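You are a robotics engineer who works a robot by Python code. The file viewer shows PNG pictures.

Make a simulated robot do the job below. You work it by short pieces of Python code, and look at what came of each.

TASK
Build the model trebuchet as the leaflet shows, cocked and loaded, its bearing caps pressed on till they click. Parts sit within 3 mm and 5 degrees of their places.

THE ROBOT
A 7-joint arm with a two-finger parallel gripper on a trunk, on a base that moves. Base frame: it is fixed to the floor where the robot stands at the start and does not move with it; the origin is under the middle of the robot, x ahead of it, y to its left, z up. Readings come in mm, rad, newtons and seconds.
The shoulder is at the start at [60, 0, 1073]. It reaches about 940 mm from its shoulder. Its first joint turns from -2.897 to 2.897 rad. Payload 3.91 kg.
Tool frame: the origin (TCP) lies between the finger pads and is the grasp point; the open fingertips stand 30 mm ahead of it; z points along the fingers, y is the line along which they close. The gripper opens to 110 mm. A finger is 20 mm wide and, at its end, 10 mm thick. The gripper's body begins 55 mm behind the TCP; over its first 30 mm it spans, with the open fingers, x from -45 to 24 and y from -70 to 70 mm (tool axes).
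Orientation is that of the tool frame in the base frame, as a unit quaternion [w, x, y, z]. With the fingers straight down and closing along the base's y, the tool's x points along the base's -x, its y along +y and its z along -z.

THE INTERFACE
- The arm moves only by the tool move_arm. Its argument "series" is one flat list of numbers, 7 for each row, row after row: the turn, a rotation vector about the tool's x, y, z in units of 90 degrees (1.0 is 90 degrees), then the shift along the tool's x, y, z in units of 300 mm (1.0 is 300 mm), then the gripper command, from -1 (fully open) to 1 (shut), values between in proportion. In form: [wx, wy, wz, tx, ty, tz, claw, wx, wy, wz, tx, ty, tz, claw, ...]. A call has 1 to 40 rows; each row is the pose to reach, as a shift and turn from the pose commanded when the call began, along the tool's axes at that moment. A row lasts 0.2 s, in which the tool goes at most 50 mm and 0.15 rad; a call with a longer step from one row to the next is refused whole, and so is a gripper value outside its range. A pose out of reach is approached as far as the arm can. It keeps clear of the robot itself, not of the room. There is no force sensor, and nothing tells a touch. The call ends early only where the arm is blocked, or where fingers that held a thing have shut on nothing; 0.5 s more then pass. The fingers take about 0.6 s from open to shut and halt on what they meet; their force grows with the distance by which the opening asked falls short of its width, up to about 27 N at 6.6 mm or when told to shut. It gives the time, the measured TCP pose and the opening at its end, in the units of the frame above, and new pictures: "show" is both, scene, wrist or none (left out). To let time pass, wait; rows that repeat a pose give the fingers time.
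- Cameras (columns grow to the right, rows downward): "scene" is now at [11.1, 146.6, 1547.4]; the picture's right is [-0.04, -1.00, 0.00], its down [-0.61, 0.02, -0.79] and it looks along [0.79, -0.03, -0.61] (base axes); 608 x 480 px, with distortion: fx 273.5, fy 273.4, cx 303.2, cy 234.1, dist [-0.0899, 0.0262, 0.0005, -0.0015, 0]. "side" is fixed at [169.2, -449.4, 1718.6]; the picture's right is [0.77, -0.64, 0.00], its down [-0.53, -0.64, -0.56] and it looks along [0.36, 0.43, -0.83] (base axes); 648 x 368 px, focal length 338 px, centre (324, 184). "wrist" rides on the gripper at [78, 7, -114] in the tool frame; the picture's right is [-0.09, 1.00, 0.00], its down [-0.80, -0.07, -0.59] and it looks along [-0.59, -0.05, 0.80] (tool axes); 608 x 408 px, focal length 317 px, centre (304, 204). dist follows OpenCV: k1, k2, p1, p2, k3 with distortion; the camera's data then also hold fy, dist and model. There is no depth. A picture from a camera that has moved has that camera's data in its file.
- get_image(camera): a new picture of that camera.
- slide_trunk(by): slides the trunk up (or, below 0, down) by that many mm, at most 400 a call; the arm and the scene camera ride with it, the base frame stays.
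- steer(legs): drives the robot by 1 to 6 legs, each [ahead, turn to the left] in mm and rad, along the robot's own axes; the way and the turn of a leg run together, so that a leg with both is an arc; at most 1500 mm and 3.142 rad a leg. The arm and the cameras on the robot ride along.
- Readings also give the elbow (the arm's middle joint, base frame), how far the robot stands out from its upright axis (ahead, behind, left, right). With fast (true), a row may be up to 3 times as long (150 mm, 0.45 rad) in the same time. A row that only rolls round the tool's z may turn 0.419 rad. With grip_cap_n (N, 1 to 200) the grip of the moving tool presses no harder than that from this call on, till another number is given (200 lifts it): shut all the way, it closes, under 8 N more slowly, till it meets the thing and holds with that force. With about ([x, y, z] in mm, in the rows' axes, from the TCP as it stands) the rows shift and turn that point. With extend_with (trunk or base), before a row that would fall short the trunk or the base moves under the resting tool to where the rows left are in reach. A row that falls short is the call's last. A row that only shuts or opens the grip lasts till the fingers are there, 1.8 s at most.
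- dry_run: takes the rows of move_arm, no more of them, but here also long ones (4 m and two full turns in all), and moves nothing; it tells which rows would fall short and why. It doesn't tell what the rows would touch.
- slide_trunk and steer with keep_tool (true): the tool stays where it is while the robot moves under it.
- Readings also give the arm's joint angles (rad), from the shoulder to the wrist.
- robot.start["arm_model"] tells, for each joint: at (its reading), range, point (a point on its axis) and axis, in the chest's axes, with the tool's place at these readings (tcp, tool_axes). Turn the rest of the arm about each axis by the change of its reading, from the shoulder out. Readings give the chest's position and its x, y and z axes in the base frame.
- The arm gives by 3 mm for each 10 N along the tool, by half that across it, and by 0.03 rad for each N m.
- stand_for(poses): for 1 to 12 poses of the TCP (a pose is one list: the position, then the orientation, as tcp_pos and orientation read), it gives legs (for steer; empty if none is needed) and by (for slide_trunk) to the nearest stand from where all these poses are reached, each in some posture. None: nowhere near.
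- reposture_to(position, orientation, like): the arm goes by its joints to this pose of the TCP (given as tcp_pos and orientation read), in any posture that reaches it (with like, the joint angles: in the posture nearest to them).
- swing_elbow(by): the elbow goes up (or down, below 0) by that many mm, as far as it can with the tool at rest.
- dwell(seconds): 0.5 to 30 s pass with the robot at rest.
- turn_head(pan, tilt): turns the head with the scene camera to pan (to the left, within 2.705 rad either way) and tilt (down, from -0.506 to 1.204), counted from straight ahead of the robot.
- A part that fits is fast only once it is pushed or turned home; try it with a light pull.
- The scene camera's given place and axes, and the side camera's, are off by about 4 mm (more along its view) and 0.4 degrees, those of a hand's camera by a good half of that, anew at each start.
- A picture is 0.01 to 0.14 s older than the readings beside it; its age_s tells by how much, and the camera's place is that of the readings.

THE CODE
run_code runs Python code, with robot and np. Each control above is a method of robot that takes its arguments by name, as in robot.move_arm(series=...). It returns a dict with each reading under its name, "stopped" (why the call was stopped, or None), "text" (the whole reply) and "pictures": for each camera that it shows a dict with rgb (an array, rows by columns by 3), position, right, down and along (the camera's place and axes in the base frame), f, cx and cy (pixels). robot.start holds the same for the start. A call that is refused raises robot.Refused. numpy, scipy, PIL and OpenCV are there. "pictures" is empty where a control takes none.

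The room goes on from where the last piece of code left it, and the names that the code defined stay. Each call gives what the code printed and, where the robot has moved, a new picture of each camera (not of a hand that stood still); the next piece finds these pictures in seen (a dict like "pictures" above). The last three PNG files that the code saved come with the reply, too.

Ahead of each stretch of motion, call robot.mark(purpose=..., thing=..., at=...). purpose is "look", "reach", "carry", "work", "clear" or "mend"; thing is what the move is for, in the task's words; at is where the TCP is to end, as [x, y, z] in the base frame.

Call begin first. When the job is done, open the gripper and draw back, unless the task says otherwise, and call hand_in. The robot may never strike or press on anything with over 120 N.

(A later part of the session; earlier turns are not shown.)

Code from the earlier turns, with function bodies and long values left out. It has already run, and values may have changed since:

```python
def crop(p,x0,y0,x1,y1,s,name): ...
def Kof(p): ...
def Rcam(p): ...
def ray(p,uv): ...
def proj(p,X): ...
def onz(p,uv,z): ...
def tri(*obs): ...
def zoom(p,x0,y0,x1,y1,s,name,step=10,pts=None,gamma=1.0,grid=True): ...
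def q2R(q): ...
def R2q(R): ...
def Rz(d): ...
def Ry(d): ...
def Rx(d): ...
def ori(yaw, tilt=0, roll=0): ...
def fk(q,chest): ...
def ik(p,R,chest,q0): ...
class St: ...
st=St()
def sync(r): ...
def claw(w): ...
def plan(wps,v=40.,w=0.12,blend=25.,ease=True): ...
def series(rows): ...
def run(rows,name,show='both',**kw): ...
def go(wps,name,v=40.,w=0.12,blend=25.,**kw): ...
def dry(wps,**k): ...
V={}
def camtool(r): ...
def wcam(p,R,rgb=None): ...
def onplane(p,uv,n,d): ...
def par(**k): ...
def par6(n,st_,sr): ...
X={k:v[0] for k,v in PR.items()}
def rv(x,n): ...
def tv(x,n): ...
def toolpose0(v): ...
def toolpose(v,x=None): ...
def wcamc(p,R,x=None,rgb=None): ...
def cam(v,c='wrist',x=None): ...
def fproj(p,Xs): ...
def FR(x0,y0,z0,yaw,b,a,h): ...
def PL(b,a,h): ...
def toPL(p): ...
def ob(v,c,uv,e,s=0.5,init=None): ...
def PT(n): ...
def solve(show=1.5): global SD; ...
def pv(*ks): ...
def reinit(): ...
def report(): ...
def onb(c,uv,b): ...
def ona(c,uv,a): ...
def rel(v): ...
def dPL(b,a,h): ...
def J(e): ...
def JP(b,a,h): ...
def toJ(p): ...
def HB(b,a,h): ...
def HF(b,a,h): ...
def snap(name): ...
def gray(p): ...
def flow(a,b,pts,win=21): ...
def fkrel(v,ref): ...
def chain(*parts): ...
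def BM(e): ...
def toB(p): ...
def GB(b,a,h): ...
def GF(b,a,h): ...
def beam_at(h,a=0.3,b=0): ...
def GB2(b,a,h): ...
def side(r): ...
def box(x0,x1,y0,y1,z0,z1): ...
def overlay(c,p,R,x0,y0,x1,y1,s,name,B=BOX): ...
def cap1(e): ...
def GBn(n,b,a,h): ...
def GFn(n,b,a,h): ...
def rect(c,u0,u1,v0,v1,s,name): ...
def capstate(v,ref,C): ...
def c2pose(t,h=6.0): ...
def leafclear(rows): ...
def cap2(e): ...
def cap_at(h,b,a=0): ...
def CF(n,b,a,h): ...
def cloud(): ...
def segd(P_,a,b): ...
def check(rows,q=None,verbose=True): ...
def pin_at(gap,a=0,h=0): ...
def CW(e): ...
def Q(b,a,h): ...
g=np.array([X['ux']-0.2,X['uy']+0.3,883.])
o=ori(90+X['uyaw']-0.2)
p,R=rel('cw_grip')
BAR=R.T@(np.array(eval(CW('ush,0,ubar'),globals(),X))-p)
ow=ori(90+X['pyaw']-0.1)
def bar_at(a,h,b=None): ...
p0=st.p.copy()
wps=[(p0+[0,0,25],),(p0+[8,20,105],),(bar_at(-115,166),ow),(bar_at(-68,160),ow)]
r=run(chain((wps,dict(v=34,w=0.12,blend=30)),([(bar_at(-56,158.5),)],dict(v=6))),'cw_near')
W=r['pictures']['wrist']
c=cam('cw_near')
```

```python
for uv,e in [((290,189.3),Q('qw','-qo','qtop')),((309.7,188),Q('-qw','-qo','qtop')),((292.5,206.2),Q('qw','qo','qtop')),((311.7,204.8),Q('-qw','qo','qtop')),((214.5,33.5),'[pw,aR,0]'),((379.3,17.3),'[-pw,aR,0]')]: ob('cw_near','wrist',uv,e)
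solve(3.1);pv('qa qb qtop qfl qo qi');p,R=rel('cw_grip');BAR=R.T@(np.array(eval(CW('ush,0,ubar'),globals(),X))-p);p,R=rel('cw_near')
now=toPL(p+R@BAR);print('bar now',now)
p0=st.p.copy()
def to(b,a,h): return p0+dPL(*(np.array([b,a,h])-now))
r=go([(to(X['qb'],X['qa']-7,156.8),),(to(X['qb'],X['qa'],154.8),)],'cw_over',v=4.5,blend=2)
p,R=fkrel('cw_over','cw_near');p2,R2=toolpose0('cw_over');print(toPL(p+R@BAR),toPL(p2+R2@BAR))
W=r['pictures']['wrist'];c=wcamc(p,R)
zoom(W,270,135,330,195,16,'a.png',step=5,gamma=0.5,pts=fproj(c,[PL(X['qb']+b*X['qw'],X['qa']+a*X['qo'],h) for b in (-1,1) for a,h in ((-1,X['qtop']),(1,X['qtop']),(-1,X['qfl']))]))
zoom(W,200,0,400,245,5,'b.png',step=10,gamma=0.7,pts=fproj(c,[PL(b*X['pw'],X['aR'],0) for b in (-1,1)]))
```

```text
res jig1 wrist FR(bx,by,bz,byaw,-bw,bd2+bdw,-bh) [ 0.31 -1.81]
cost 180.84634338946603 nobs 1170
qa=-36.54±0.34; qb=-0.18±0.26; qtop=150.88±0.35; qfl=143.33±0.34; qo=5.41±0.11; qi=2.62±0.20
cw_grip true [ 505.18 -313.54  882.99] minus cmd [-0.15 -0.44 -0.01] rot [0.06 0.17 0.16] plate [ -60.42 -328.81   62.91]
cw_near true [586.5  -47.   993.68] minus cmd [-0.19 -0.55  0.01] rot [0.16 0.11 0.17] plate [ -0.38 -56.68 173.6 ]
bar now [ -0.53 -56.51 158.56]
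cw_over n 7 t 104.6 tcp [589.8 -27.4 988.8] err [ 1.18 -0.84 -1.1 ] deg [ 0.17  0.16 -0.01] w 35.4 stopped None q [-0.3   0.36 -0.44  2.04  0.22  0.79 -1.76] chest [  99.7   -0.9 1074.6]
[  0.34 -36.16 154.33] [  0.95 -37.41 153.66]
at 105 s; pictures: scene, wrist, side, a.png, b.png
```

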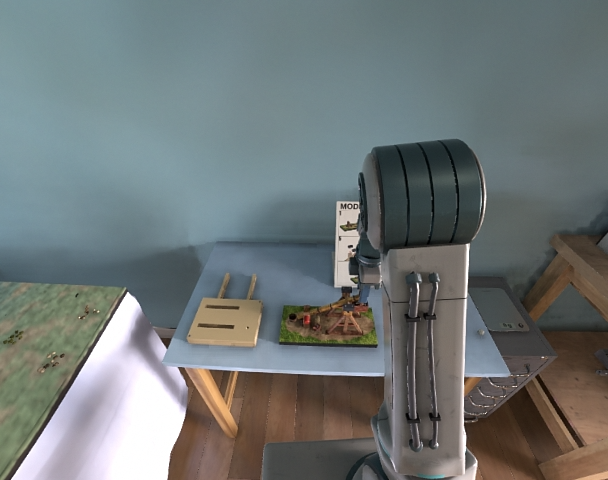

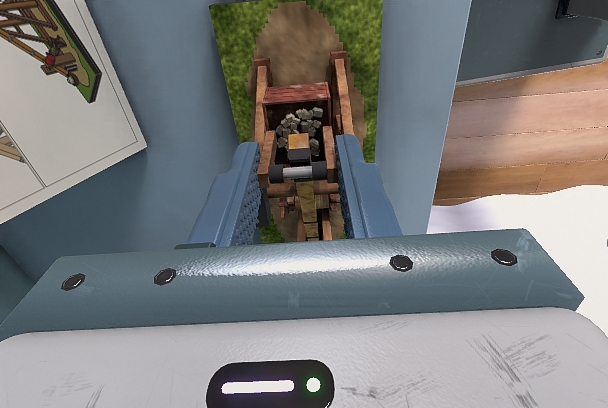

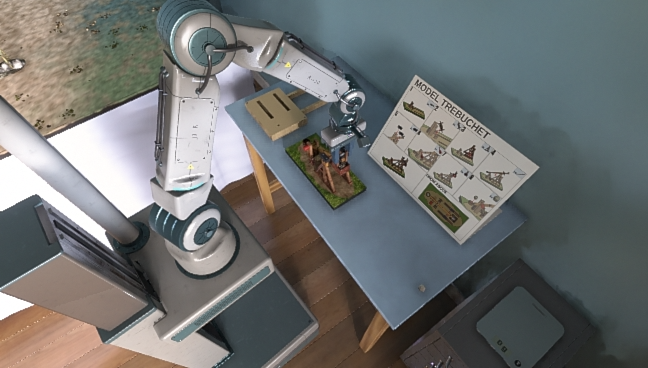

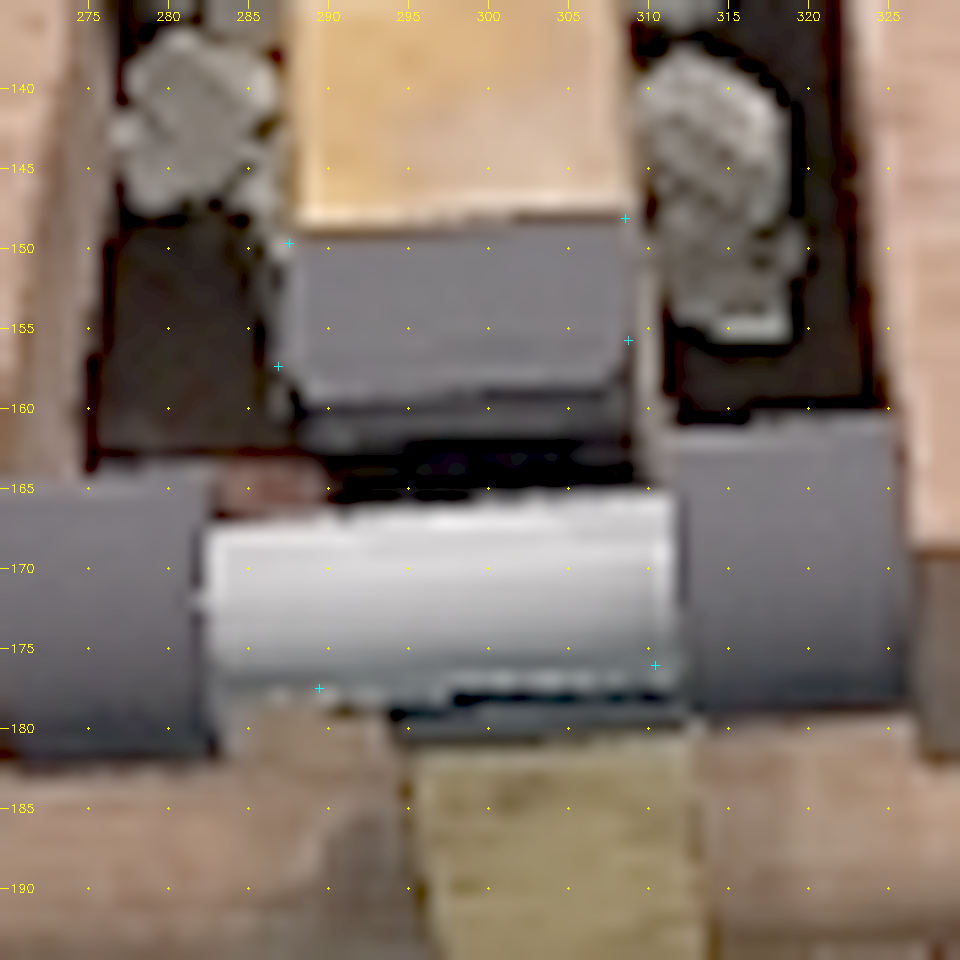

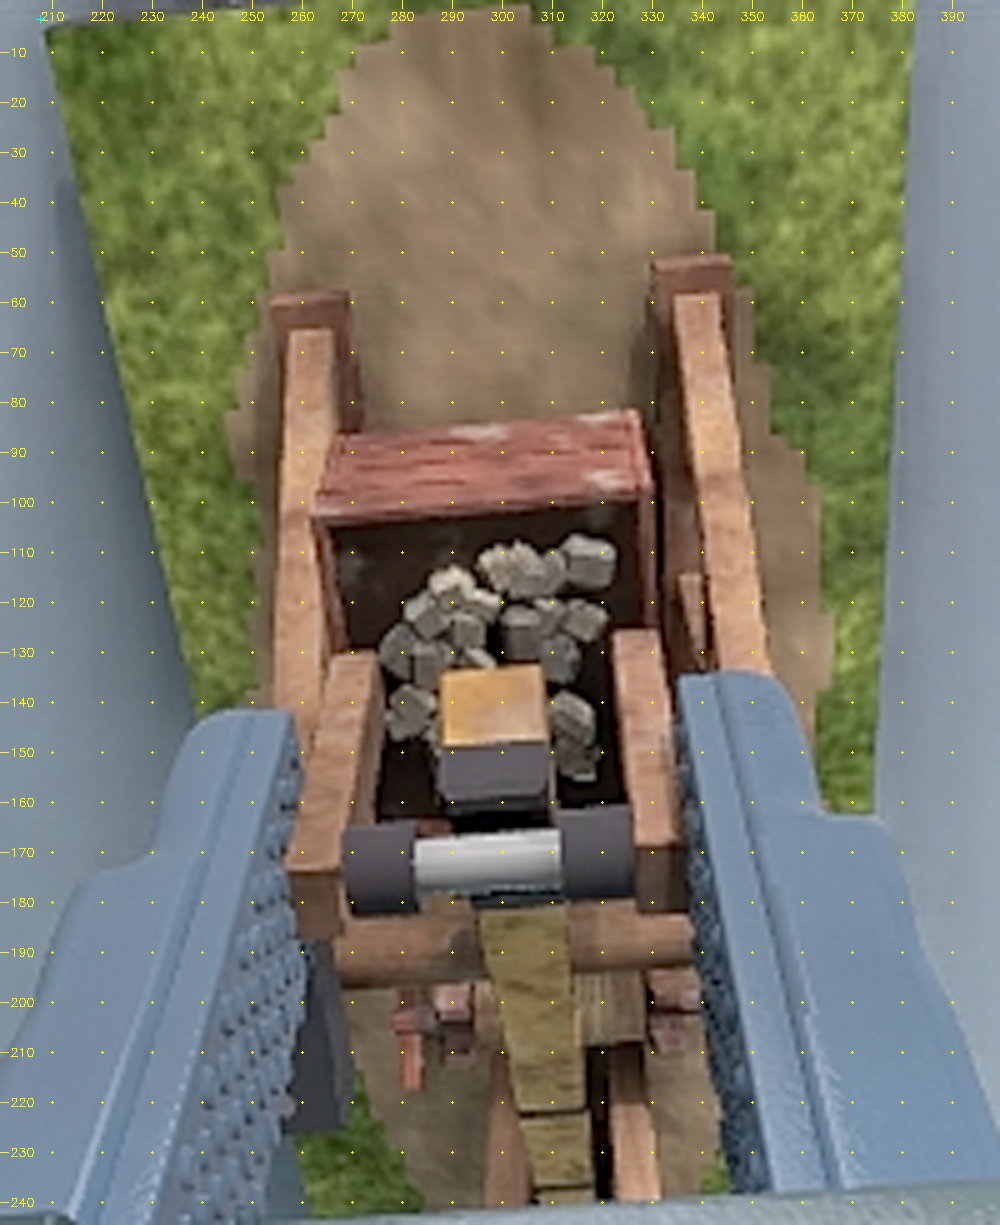

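```python
p0=st.p.copy()
r=go([(p0+dPL(-.2,.6,-1.5),),(p0+dPL(-.2,.5,-9.0),)],'cw_in',v=2.5,blend=0)
p,R=fkrel('cw_in','cw_near');p2,R2=toolpose0('cw_in');print(toPL(p+R@BAR),toPL(p2+R2@BAR))
W=r['pictures']['wrist'];c=wcamc(p,R)
zoom(W,270,140,330,200,16,'a.png',step=5,gamma=0.5,pts=fproj(c,[PL(X['qb']+b*X['qw'],X['qa']+a*X['qo'],h) for b in (-1,1) for a,h in ((-1,X['qtop']),(1,X['qtop']),(-1,X['qfl']))]))
zoom(r['pictures']['scene'],270,275,385,355,9,'b.png',step=10,gamma=0.8)
print(flow(V['cw_over']['pictures']['wrist'],W,[(327,83),(267,88),(316,111),(326,168)],11).T)
```

```text
cw_in n 6 t 106.1 tcp [587.7 -26.2 980.8] err [-0.76 -0.15 -0.1 ] deg [ 0.17  0.16 -0.01] w 35.4 stopped None q [-0.3   0.38 -0.43  2.05  0.23  0.76 -1.76] chest [  99.5   -0.9 1074.6]
[ -0.76 -36.02 145.66] [ -0.91 -36.02 145.5 ]
[[-0.07 -2.76  0.01 -0.02]
 [ 0.07  0.46  0.01  0.02]]
at 106 s; pictures: scene, wrist, side, a.png, b.png
```

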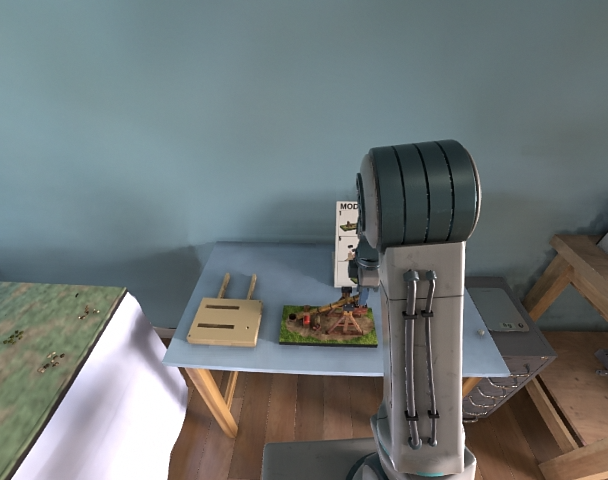

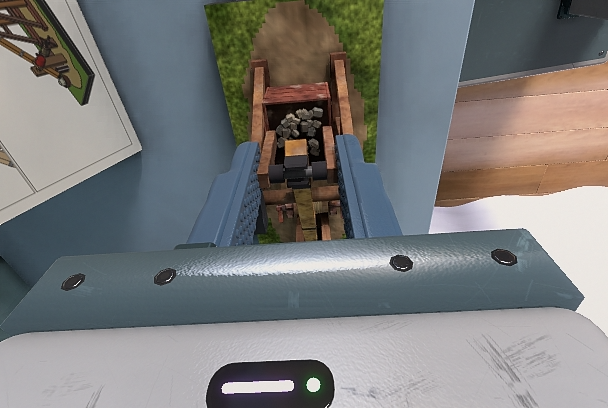

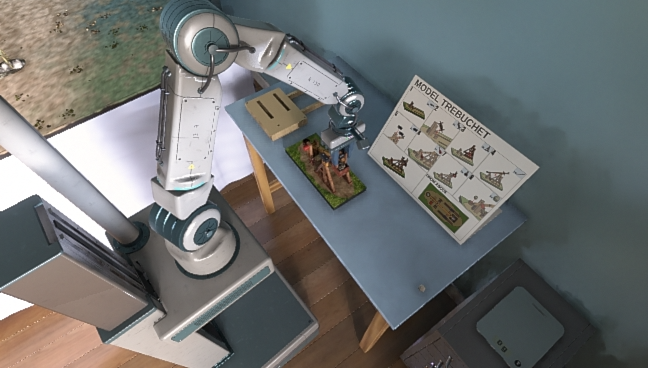

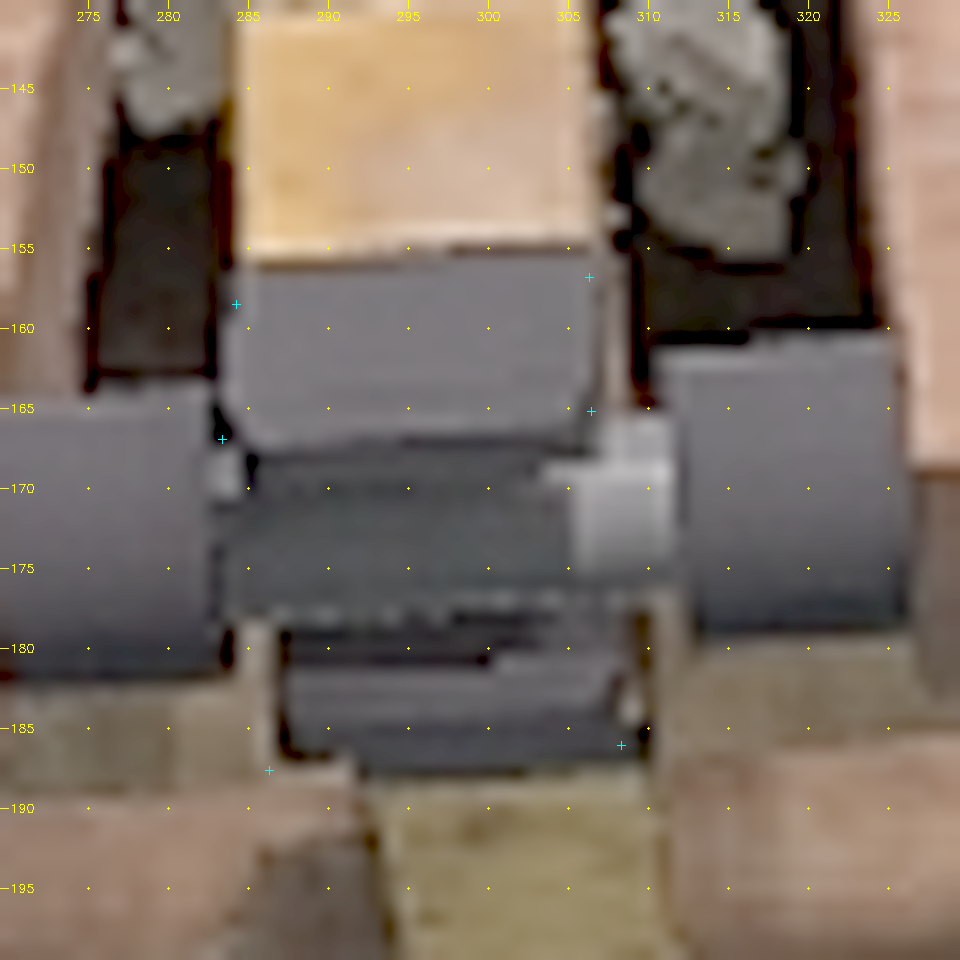

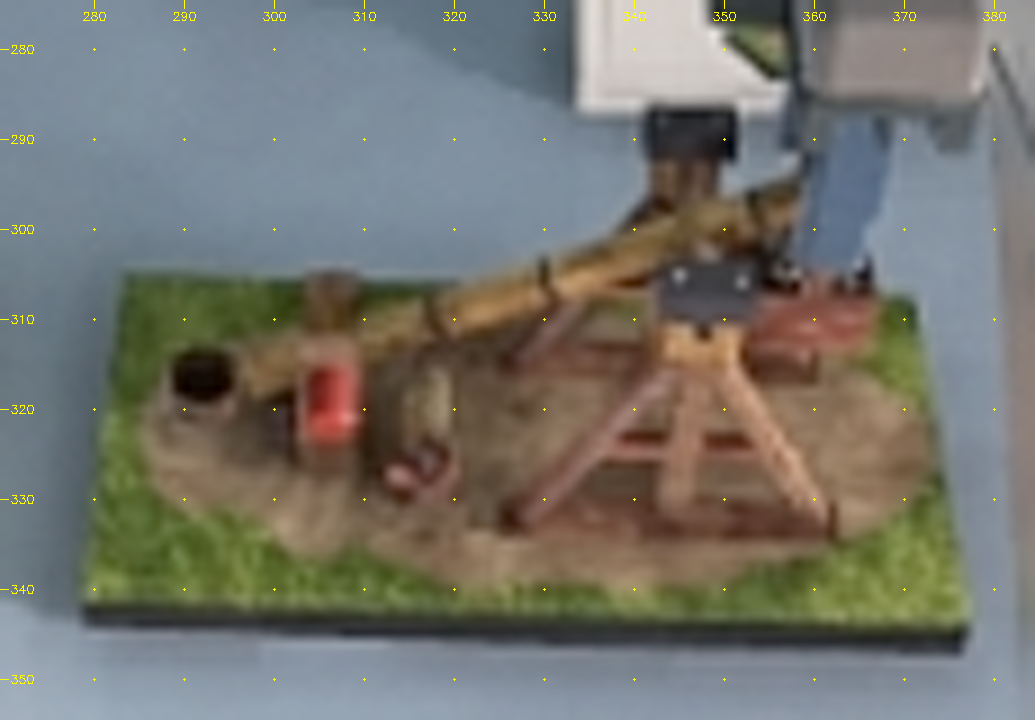

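```python
robot.mark(purpose='clear',thing='counterweight',at=list(st.p+[0,0,50]))
r=run([(st.p+dPL(.5,0,-.2),st.R,50)],'cw_rel',show='wrist')
zoom(r['pictures']['wrist'],220,60,380,220,6,'c.png',step=10,gamma=0.7)
print(flow(V['cw_in']['pictures']['wrist'],r['pictures']['wrist'],[(327,83),(316,111),(326,168),(296,156)],11).T)
s0=PT('stone');print(s0);p0=st.p.copy()
wps=[(p0+[0,0,48],None,50),((562,-260,1000),ori(76),44),((s0[0],s0[1],915),ori(70),40),((s0[0],s0[1],872),ori(70),40)]
rows=plan(wps,v=42,blend=26);dry(wps)
robot.mark(purpose='reach',thing='stone',at=[s0[0],s0[1],836])
r=run(rows,'st_pre')
zoom(r['pictures']['wrist'],250,80,350,170,11,'a.png',step=5,gamma=0.8,pts=fproj(cam('st_pre'),s0))
zoom(r['pictures']['scene'],270,275,385,355,9,'b.png',step=10,gamma=0.8)
```

```text
cw_rel n 1 t 106.7 tcp [589.8 -25.6 980.6] err [ 0.84  0.49 -0.1 ] deg [ 0.17  0.16 -0.01] w 50.1 stopped None q [-0.3   0.38 -0.43  2.05  0.23  0.76 -1.76] chest [  99.4   -0.9 1074.7]
[[ 0.73  1.21  1.26  1.49]
 [-1.74 -2.06 -2.64 -2.13]]
[ 544.42 -414.55  808.19]
every row is in reach
st_pre n 14 t 110.0 tcp [ 545.8 -415.3  871.4] err [ 1.38 -0.75 -0.6 ] deg [ 0.16 -0.03  0.3 ] w 41.1 stopped None q [ 0.52  0.86 -0.46  1.58  0.48  0.81 -2.4 ] chest [  99.5   -0.9 1074.2]
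at 110 s; pictures: scene, wrist, side, c.png, a.png, b.png
```

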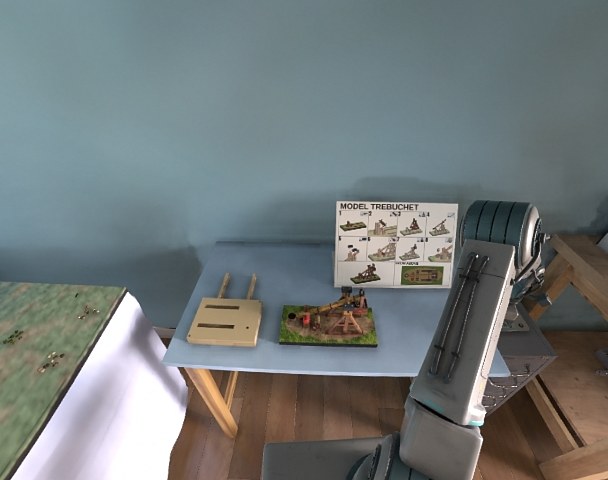

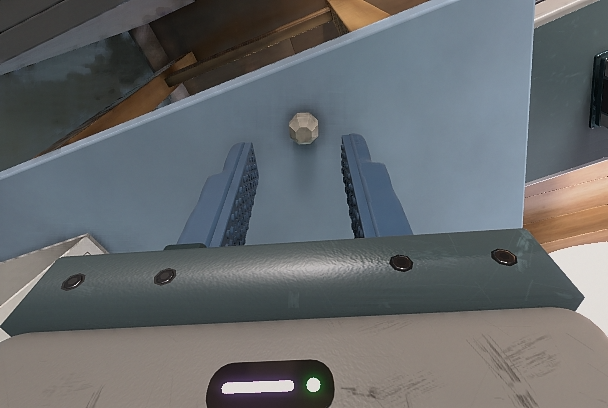

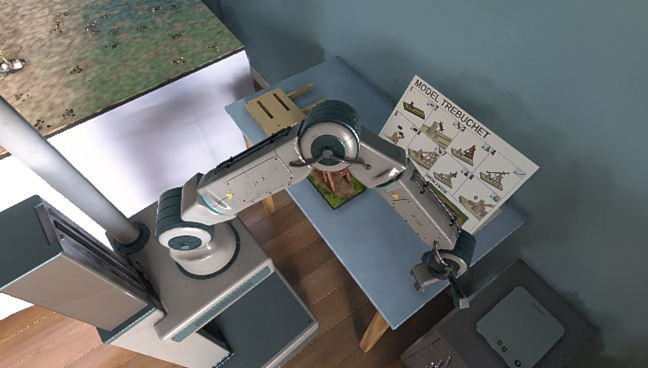

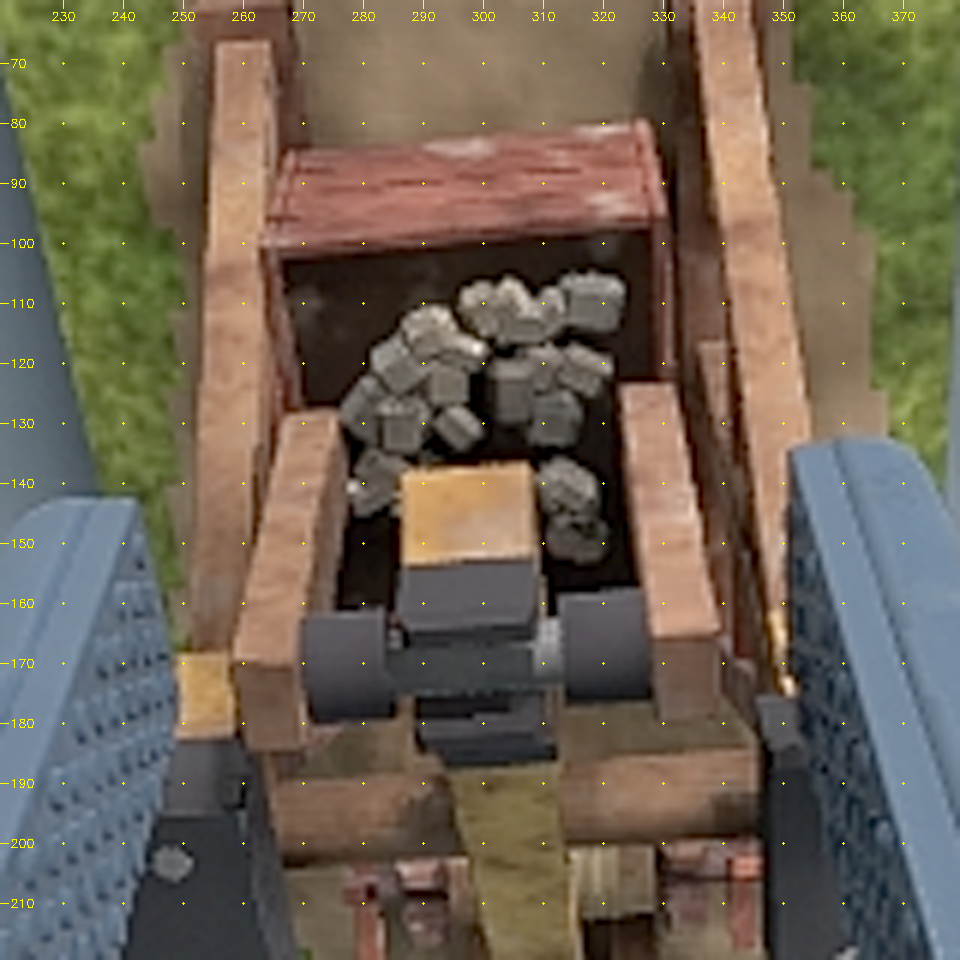

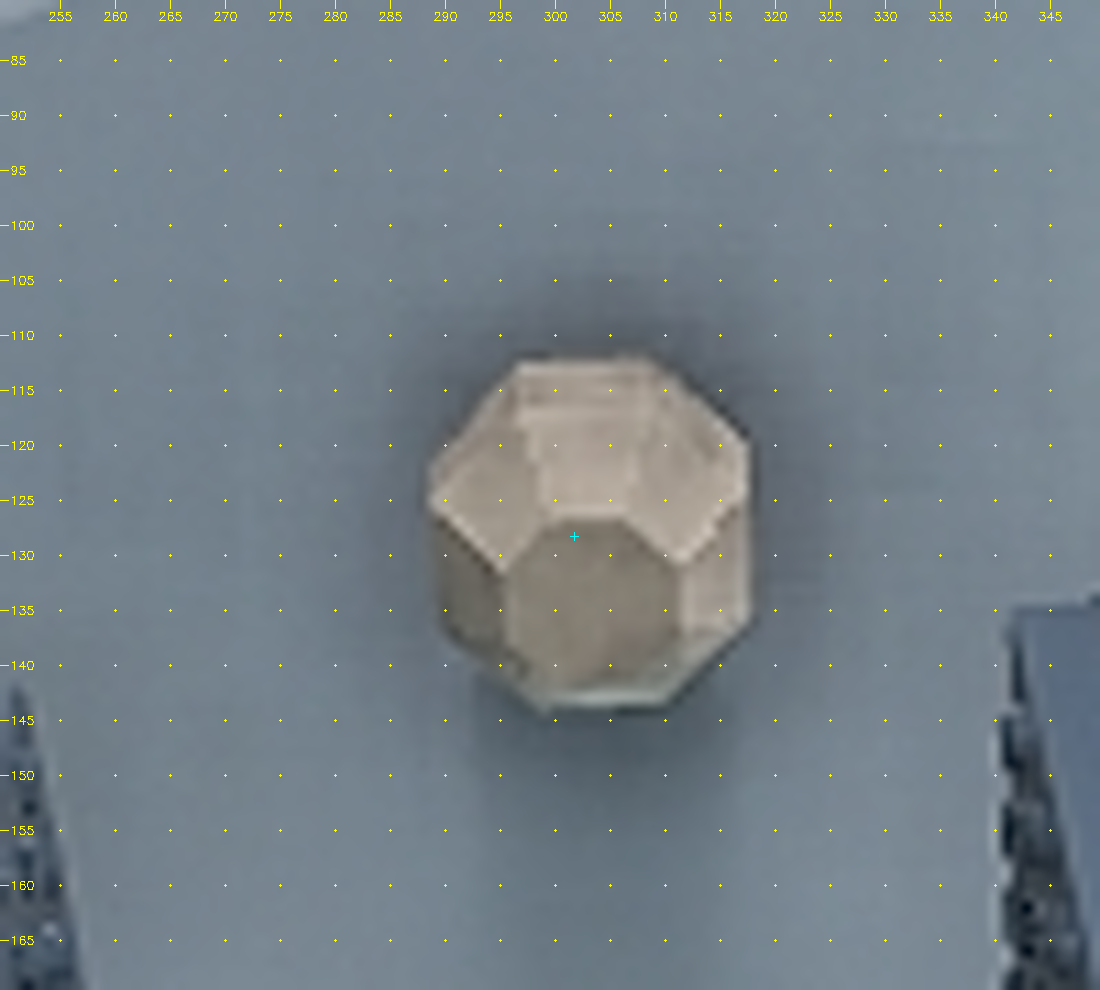

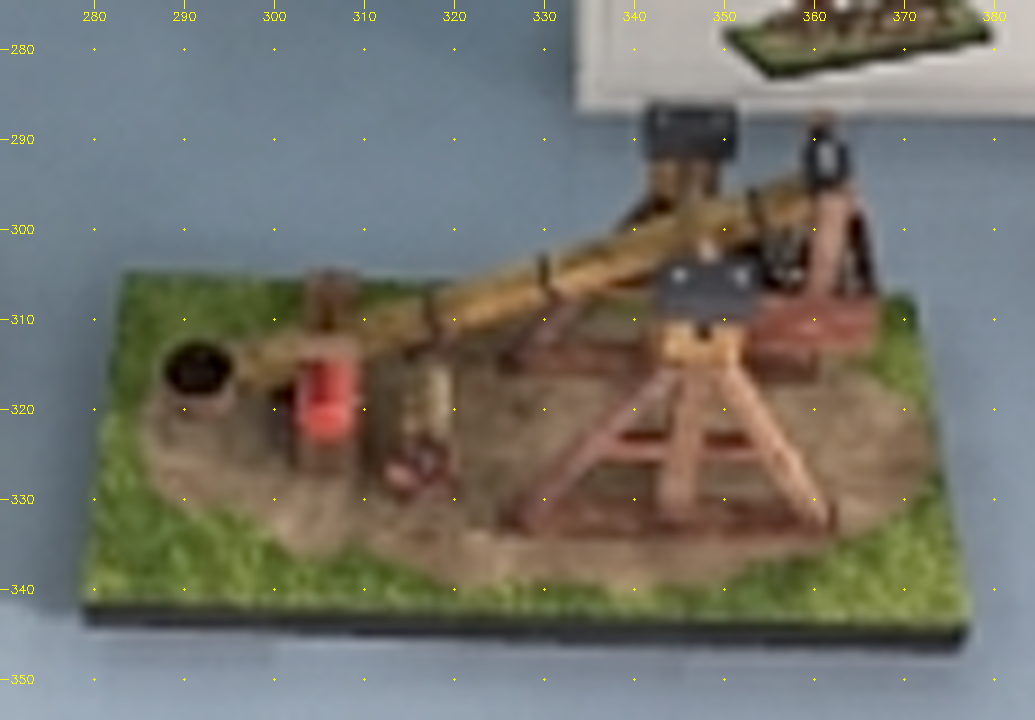

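```python
c=cam('st_pre');tz=X['pz']-X['th']
s1=onz(c,(303.2,128),tz+8.2);s2=onz(c,(303.4,134.3),tz+16.4);print(s1,s2)
a=onz(c,(296.3,112.4),tz+4.5);b=onz(c,(308.3,111.9),tz+4.5);a2=onz(c,(317.6,120),tz+10);b2=onz(c,(317.8,136),tz+10);print(np.degrees(np.arctan2(*(a-b)[1::-1]))+90,np.degrees(np.arctan2(*(b2-a2)[1::-1])),np.linalg.norm(onz(c,(288.9,128),tz+8)-onz(c,(317.8,127),tz+8)))
g=np.array([s1[0]-.6,s1[1]+.4,836.2]);o=ori(72.5)
robot.mark(purpose='reach',thing='stone',at=list(g))
r=run(chain(([(g+[0,0,16],o,34),(g,o,30)],dict(v=15)),('grip',0)),'st_grip',grip_cap_n=12)
zoom(r['pictures']['wrist'],250,110,350,200,11,'a.png',step=5,gamma=0.7)
```

```text
[ 543.33 -414.87  809.65] [ 543.26 -414.68  817.85]
67.86445426182765 67.56419381801447 16.527251075489808
st_grip n 5 t 112.5 tcp [ 543.8 -415.   836.4] err [ 1.07 -0.53  0.2 ] deg [0.09 0.07 0.  ] w 15.5 stopped None q [ 0.53  0.92 -0.43  1.59  0.51  0.75 -2.46] chest [ 101.     0.  1073.1]
at 112 s; pictures: scene, wrist, side, a.png
```

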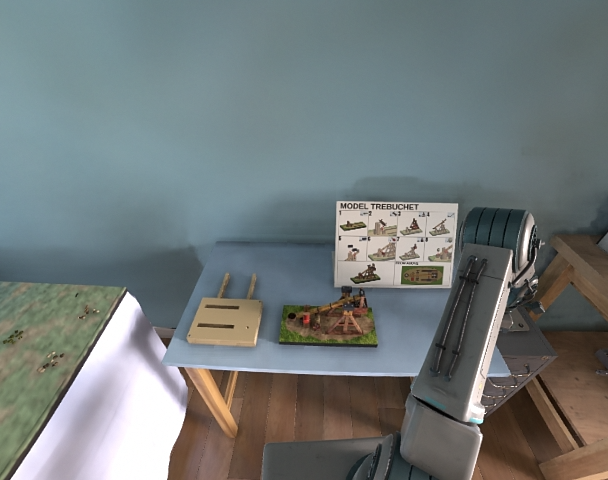

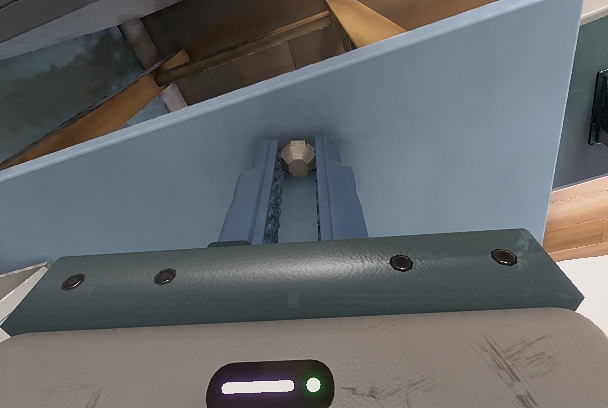

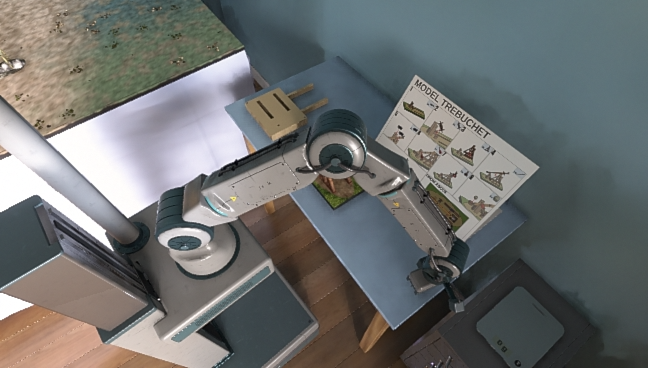

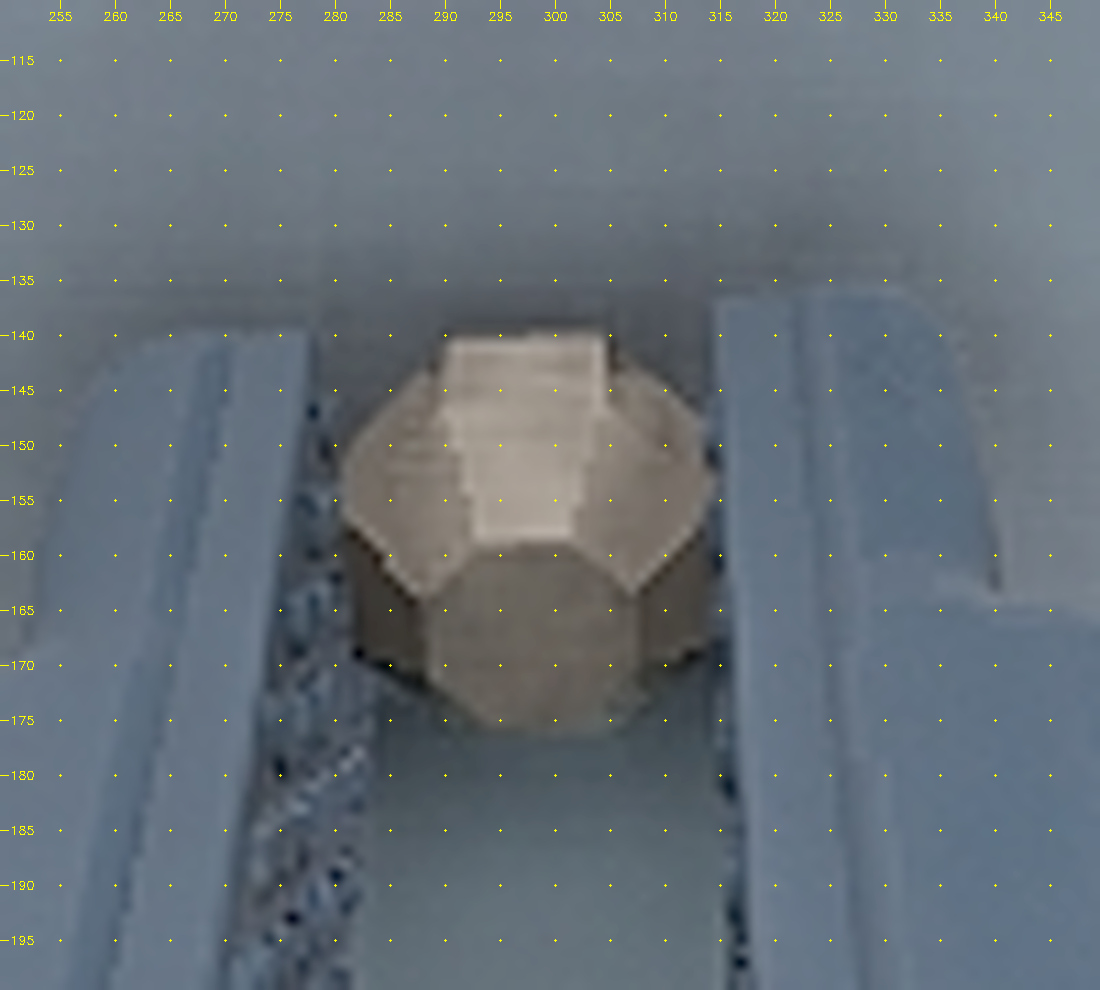

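```python
ct=cam('tool');top=onplane(ct,(297.9,167.5),[0,0,1],18.6);STN=np.array([top[0],0,26.6]);print(top,STN)
os_=ori(90+X['pyaw'])
def st_at(b,a,h): return PL(b,a,h)-os_@STN
p0=st.p.copy()
wps=[(p0+[0,2,60],),((566,-135,1030),ori(80)),(st_at(0,85,178),os_),(st_at(0,156,112),os_),(st_at(0,156,60),os_)]
rows=chain((wps,dict(v=42,blend=35)),([(st_at(0,156,49),)],dict(v=7)));check(rows[6:]);print(robot.dry_run(series=series(rows))['text'])
```

```text
[-0.08  0.15 18.6 ] [-0.08  0.   26.6 ]
[ 557. -240.  980.] [ 0.13  0.46 -0.51  1.94  0.31  0.82 -2.16] 0.0 elbow [ 356.  -45. 1398.] {'body': 169, 'grey': 182, 'cam': 283, 'wrist': 211, 'fing': 193, 'fore': 237, 'upper': 323} low 949 leaf 200
[ 560. -203.  997.] [ 0.04  0.4  -0.52  1.97  0.26  0.83 -2.07] 0.0 elbow [ 338.  -27. 1410.] {'body': 144, 'grey': 162, 'cam': 258, 'wrist': 203, 'fing': 157, 'fore': 227, 'upper': 328} low 967 leaf 209
[ 563. -166. 1015.] [-0.04  0.34 -0.52  2.    0.22  0.86 -1.97] 0.0 elbow [ 319.  -12. 1421.] {'body': 128, 'grey': 151, 'cam': 237, 'wrist': 202, 'fing': 121, 'fore': 222, 'upper': 332} low 984 leaf 217
[ 567. -129. 1027.] [-0.13  0.29 -0.5   2.01  0.18  0.88 -1.88] 0.0 elbow [ 304.   -0. 1427.] {'body': 117, 'grey': 145, 'cam': 216, 'wrist': 204, 'fing': 86, 'fore': 218, 'upper': 333} low 997 leaf 222
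[ 572.  -89. 1029.] [-0.2   0.28 -0.48  2.03  0.16  0.87 -1.78] 0.0 elbow [ 297.   10. 1430.] {'body': 109, 'grey': 139, 'cam': 191, 'wrist': 203, 'fing': 49, 'fore': 209, 'upper': 334} low 998 leaf 220
[ 578.  -49. 1028.] [-0.28  0.27 -0.45  2.03  0.15  0.87 -1.69] 0.0 elbow [ 295.   21. 1430.] {'body': 107, 'grey': 137, 'cam': 169, 'wrist': 202, 'fing': 23, 'fore': 203, 'upper': 334} low 997 leaf 217
[ 584.   -8. 1027.] [-0.35  0.28 -0.43  2.02  0.15  0.87 -1.61] 0.0 elbow [ 295.   32. 1429.] {'body': 106, 'grey': 136, 'cam': 155, 'wrist': 201, 'fing': 22, 'fore': 202, 'upper': 334} low 997 leaf 214
[ 589.   32. 1026.] [-0.42  0.29 -0.4   2.    0.15  0.87 -1.53] 0.0 elbow [ 297.   44. 1427.] {'body': 110, 'grey': 138, 'cam': 151, 'wrist': 201, 'fing': 46, 'fore': 206, 'upper': 334} low 996 leaf 212
[ 595.   72. 1024.] [-0.48  0.32 -0.37  1.97  0.15  0.88 -1.45] 0.0 elbow [ 302.   57. 1424.] {'body': 126, 'grey': 150, 'cam': 149, 'wrist': 202, 'fing': 58, 'fore': 216, 'upper': 334} low 994 leaf 208
[ 599.  107. 1011.] [-0.53  0.36 -0.35  1.95  0.16  0.86 -1.39] 0.0 elbow [ 312.   73. 1416.] {'body': 130, 'grey': 156, 'cam': 138, 'wrist': 198, 'fing': 80, 'fore': 219, 'upper': 332} low 980 leaf 200
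[601. 137. 984.] [-0.56  0.42 -0.32  1.94  0.18  0.81 -1.35] 0.0 elbow [ 327.   91. 1405.] {'body': 126, 'grey': 147, 'cam': 122, 'wrist': 188, 'fing': 67, 'fore': 211, 'upper': 330} low 954 leaf 187
[603. 162. 952.] [-0.59  0.5  -0.3   1.93  0.21  0.74 -1.32] 0.0 elbow [ 345.  109. 1390.] {'body': 119, 'grey': 140, 'cam': 107, 'wrist': 170, 'fing': 40, 'fore': 194, 'upper': 326} low 921 leaf 170
[604. 165. 923.] [-0.58  0.55 -0.28  1.94  0.23  0.68 -1.33] 0.0 elbow [ 360.  117. 1377.] {'body': 91, 'grey': 121, 'cam': 81, 'wrist': 147, 'fing': 25, 'fore': 173, 'upper': 321} low 892 leaf 156
[604. 165. 907.] [-0.57  0.58 -0.27  1.95  0.24  0.64 -1.34] 0.0 elbow [ 369.  121. 1370.] {'body': 75, 'grey': 104, 'cam': 67, 'wrist': 134, 'fing': 20, 'fore': 161, 'upper': 318} low 876 leaf 148
[604. 165. 904.] [-0.57  0.59 -0.26  1.95  0.25  0.64 -1.35] 0.0 elbow [ 370.  121. 1369.] {'body': 72, 'grey': 102, 'cam': 65, 'wrist': 132, 'fing': 17, 'fore': 159, 'upper': 317} low 873 leaf 147
[604. 165. 898.] [-0.56  0.6  -0.26  1.95  0.25  0.62 -1.35] 0.0 elbow [ 373.  122. 1366.] {'body': 67, 'grey': 96, 'cam': 60, 'wrist': 127, 'fing': 13, 'fore': 155, 'upper': 316} low 868 leaf 144
[604. 165. 896.] [-0.56  0.61 -0.26  1.95  0.25  0.62 -1.35] 0.0 elbow [ 375.  123. 1365.] {'body': 64, 'grey': 93, 'cam': 58, 'wrist': 125, 'fing': 11, 'fore': 153, 'upper': 315} low 865 leaf 143
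every row is in reach
at 112 s; pictures: scene, wrist, side
```

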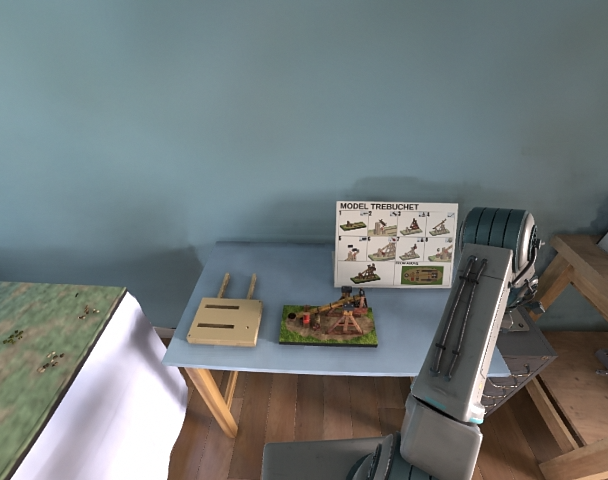

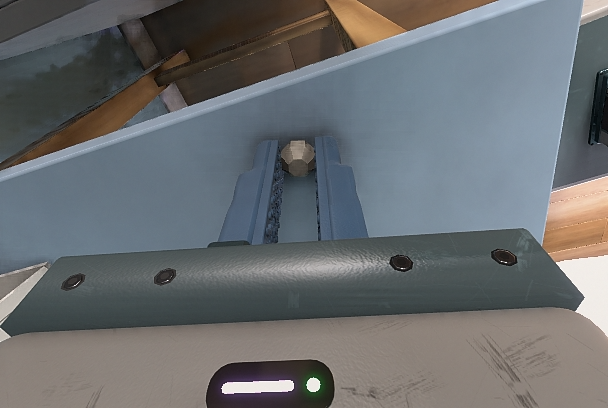

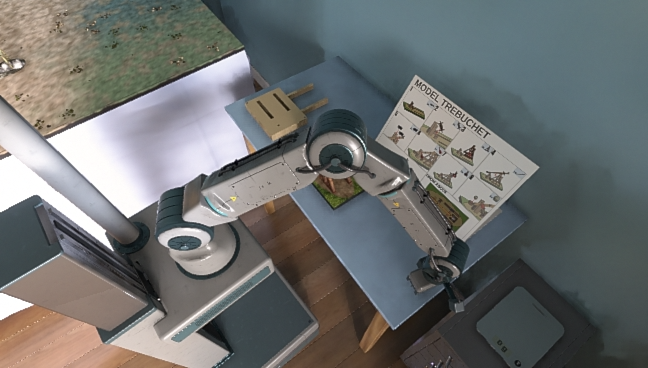

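```python
wps=[(p0+[0,2,60],),((566,-135,1037),ori(80)),(st_at(0,85,184),os_),(st_at(0,156,115),os_),(st_at(0,156,66),os_)]
rows=chain((wps,dict(v=42,blend=35)),([(st_at(0,156,57),)],dict(v=7)))
robot.mark(purpose='carry',thing='stone',at=list(st_at(0,156,36)))
r=run(rows,'st_over');c=cam('st_over')
ang=np.linspace(0,2*np.pi,13)[:-1]
zoom(r['pictures']['wrist'],240,50,360,190,8,'a.png',step=10,gamma=0.65,pts=np.r_[fproj(c,[PL(13*np.cos(t),156+13*np.sin(t),31) for t in ang]),fproj(c,[PL(b,a,X['ph']) for a in (X['a0'],X['a1']) for b in (-17,-9,9,17)])])
zoom(r['pictures']['wrist'],170,0,430,220,5,'b.png',step=10,gamma=0.7)
```

```text
st_over n 23 t 117.4 tcp [602.4 163.6 903. ] err [-1.24 -1.31 -0.68] deg [-0.07  0.25 -0.1 ] w 15.5 stopped None q [-0.59  0.6  -0.29  1.94  0.27  0.64 -1.37] chest [ 100.     0.1 1073.1]
at 117 s; pictures: scene, wrist, side, a.png, b.png
```

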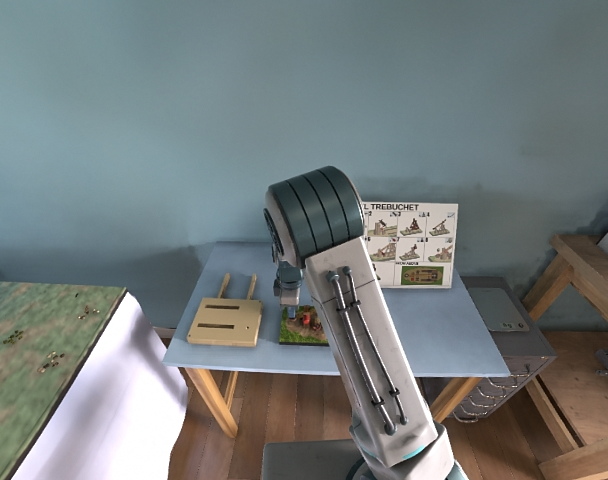

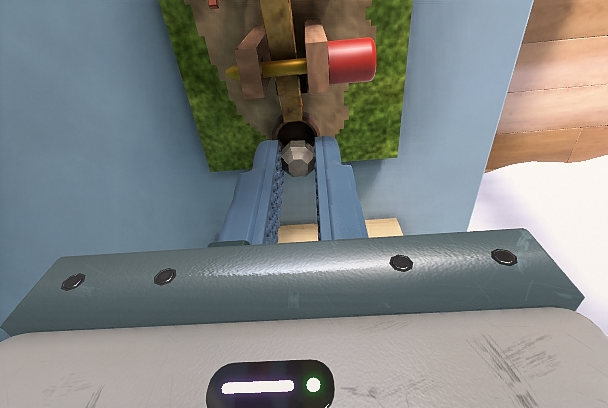

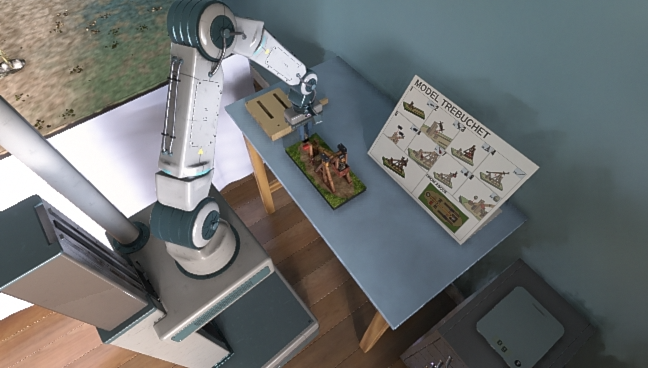

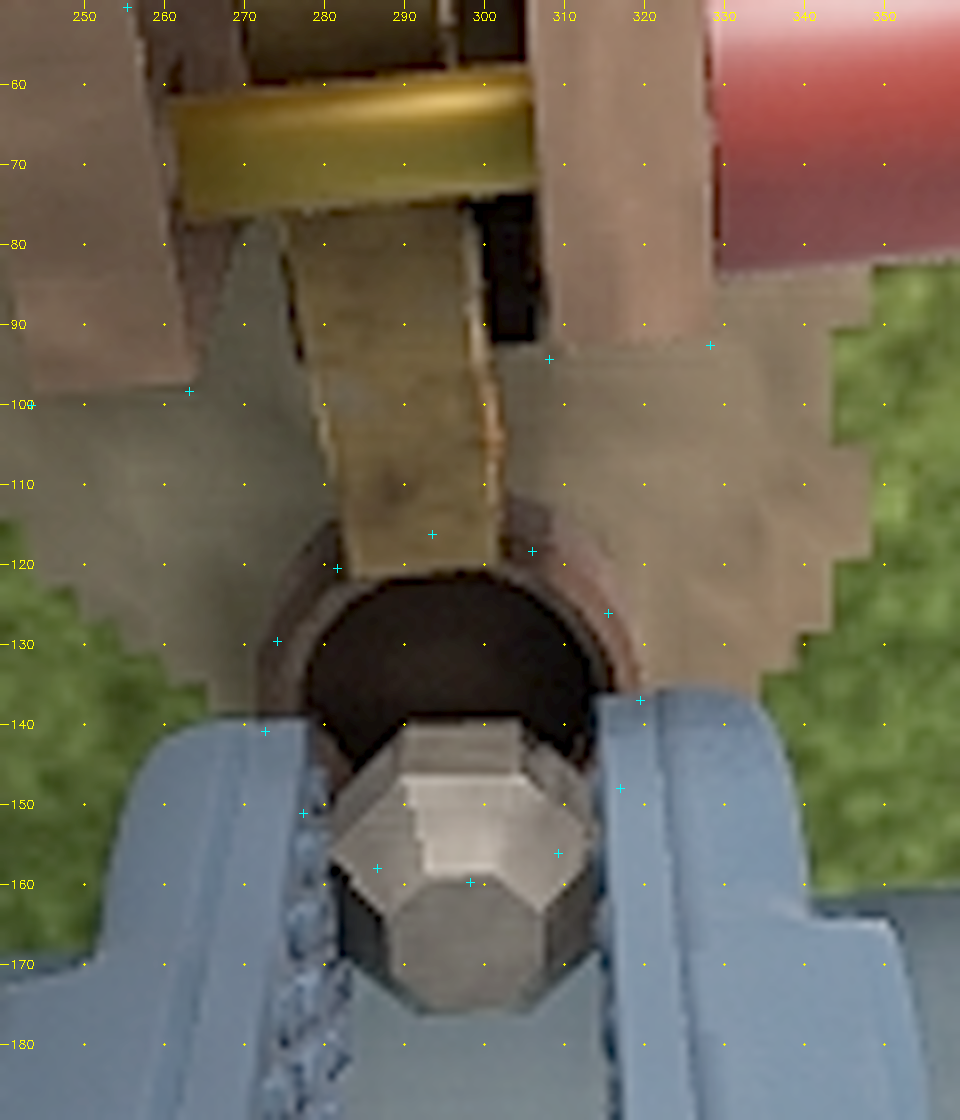

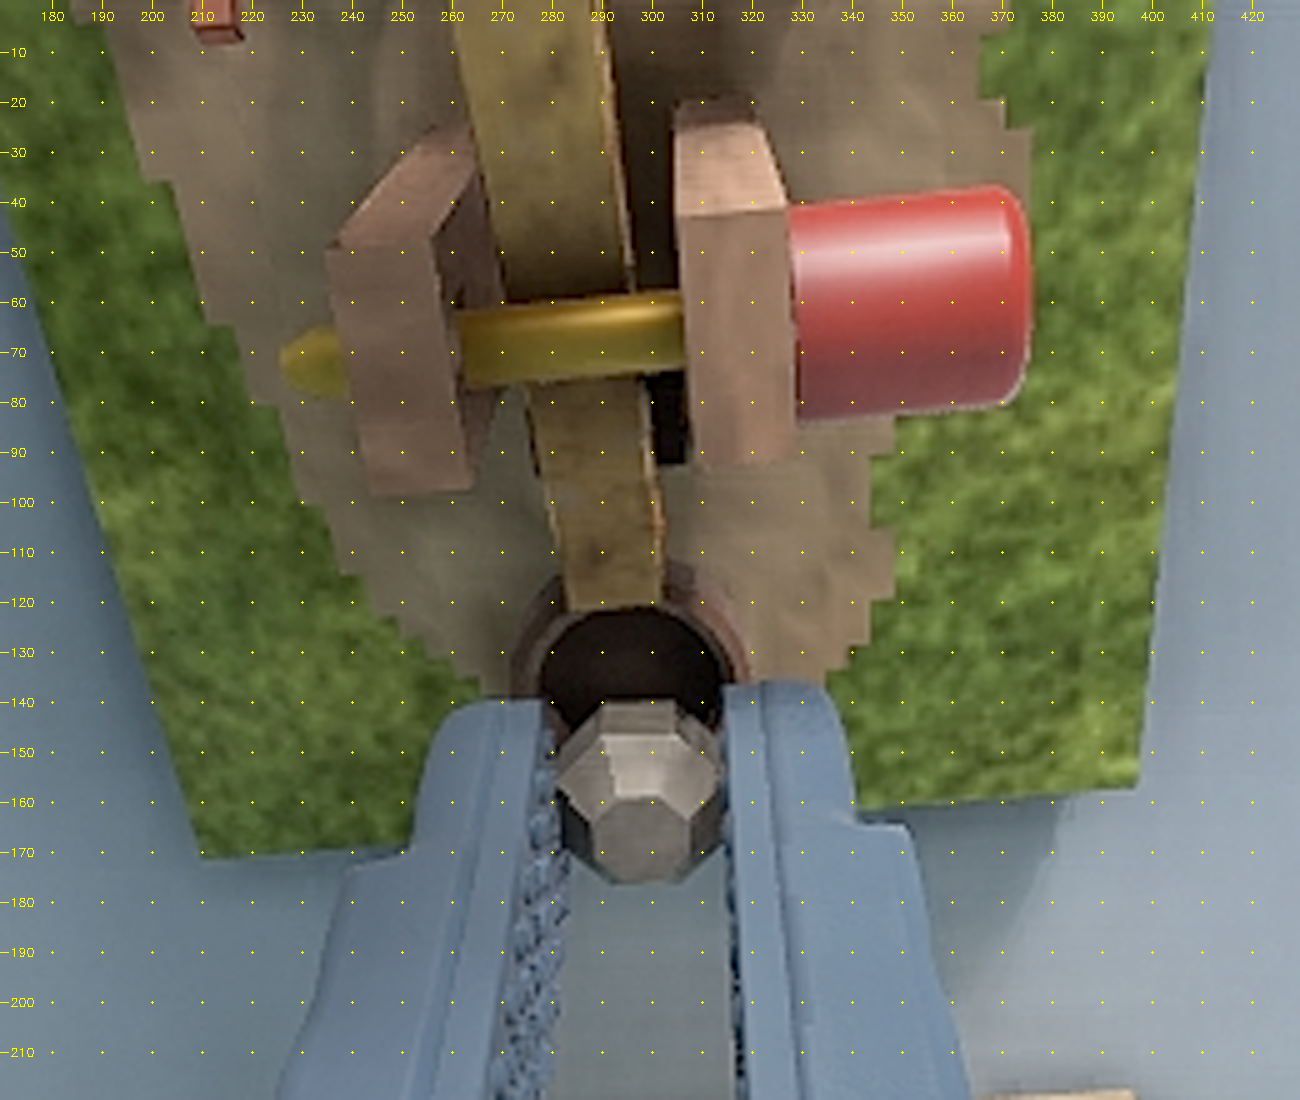

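```python
p,R=toolpose0('st_over');cupc=toPL(onz(cam('st_over'),(296.3,137.9),X['pz']+30.8));now=toPL(p+R@STN);print(cupc,now)
p0=st.p.copy();d=cupc+[0,0,4.6]-now;d[:2]*=0.75
r=go([(p0+dPL(d[0],d[1],-8),),(p0+dPL(*d),)],'st_in',v=5.5,blend=2)
p2,R2=toolpose0('st_in');print(toPL(p2+R2@STN),toPL(fkrel('st_in','st_over')[0]+R2@STN))
zoom(r['pictures']['wrist'],240,80,360,210,8,'a.png',step=10,gamma=0.6)
```

```text
[ -0.24 155.49  30.8 ] [ -1.5  154.96  56.44]
st_in n 6 t 119.0 tcp [604.5 166.9 883.1] err [-0.11  1.67  0.46] deg [-0.07  0.25 -0.1 ] w 15.5 stopped None q [-0.58  0.64 -0.29  1.94  0.31  0.6  -1.4 ] chest [ 100.     0.1 1073.5]
[  1.12 157.11  35.79] [  0.51 155.83  35.42]
at 119 s; pictures: scene, wrist, side, a.png
```

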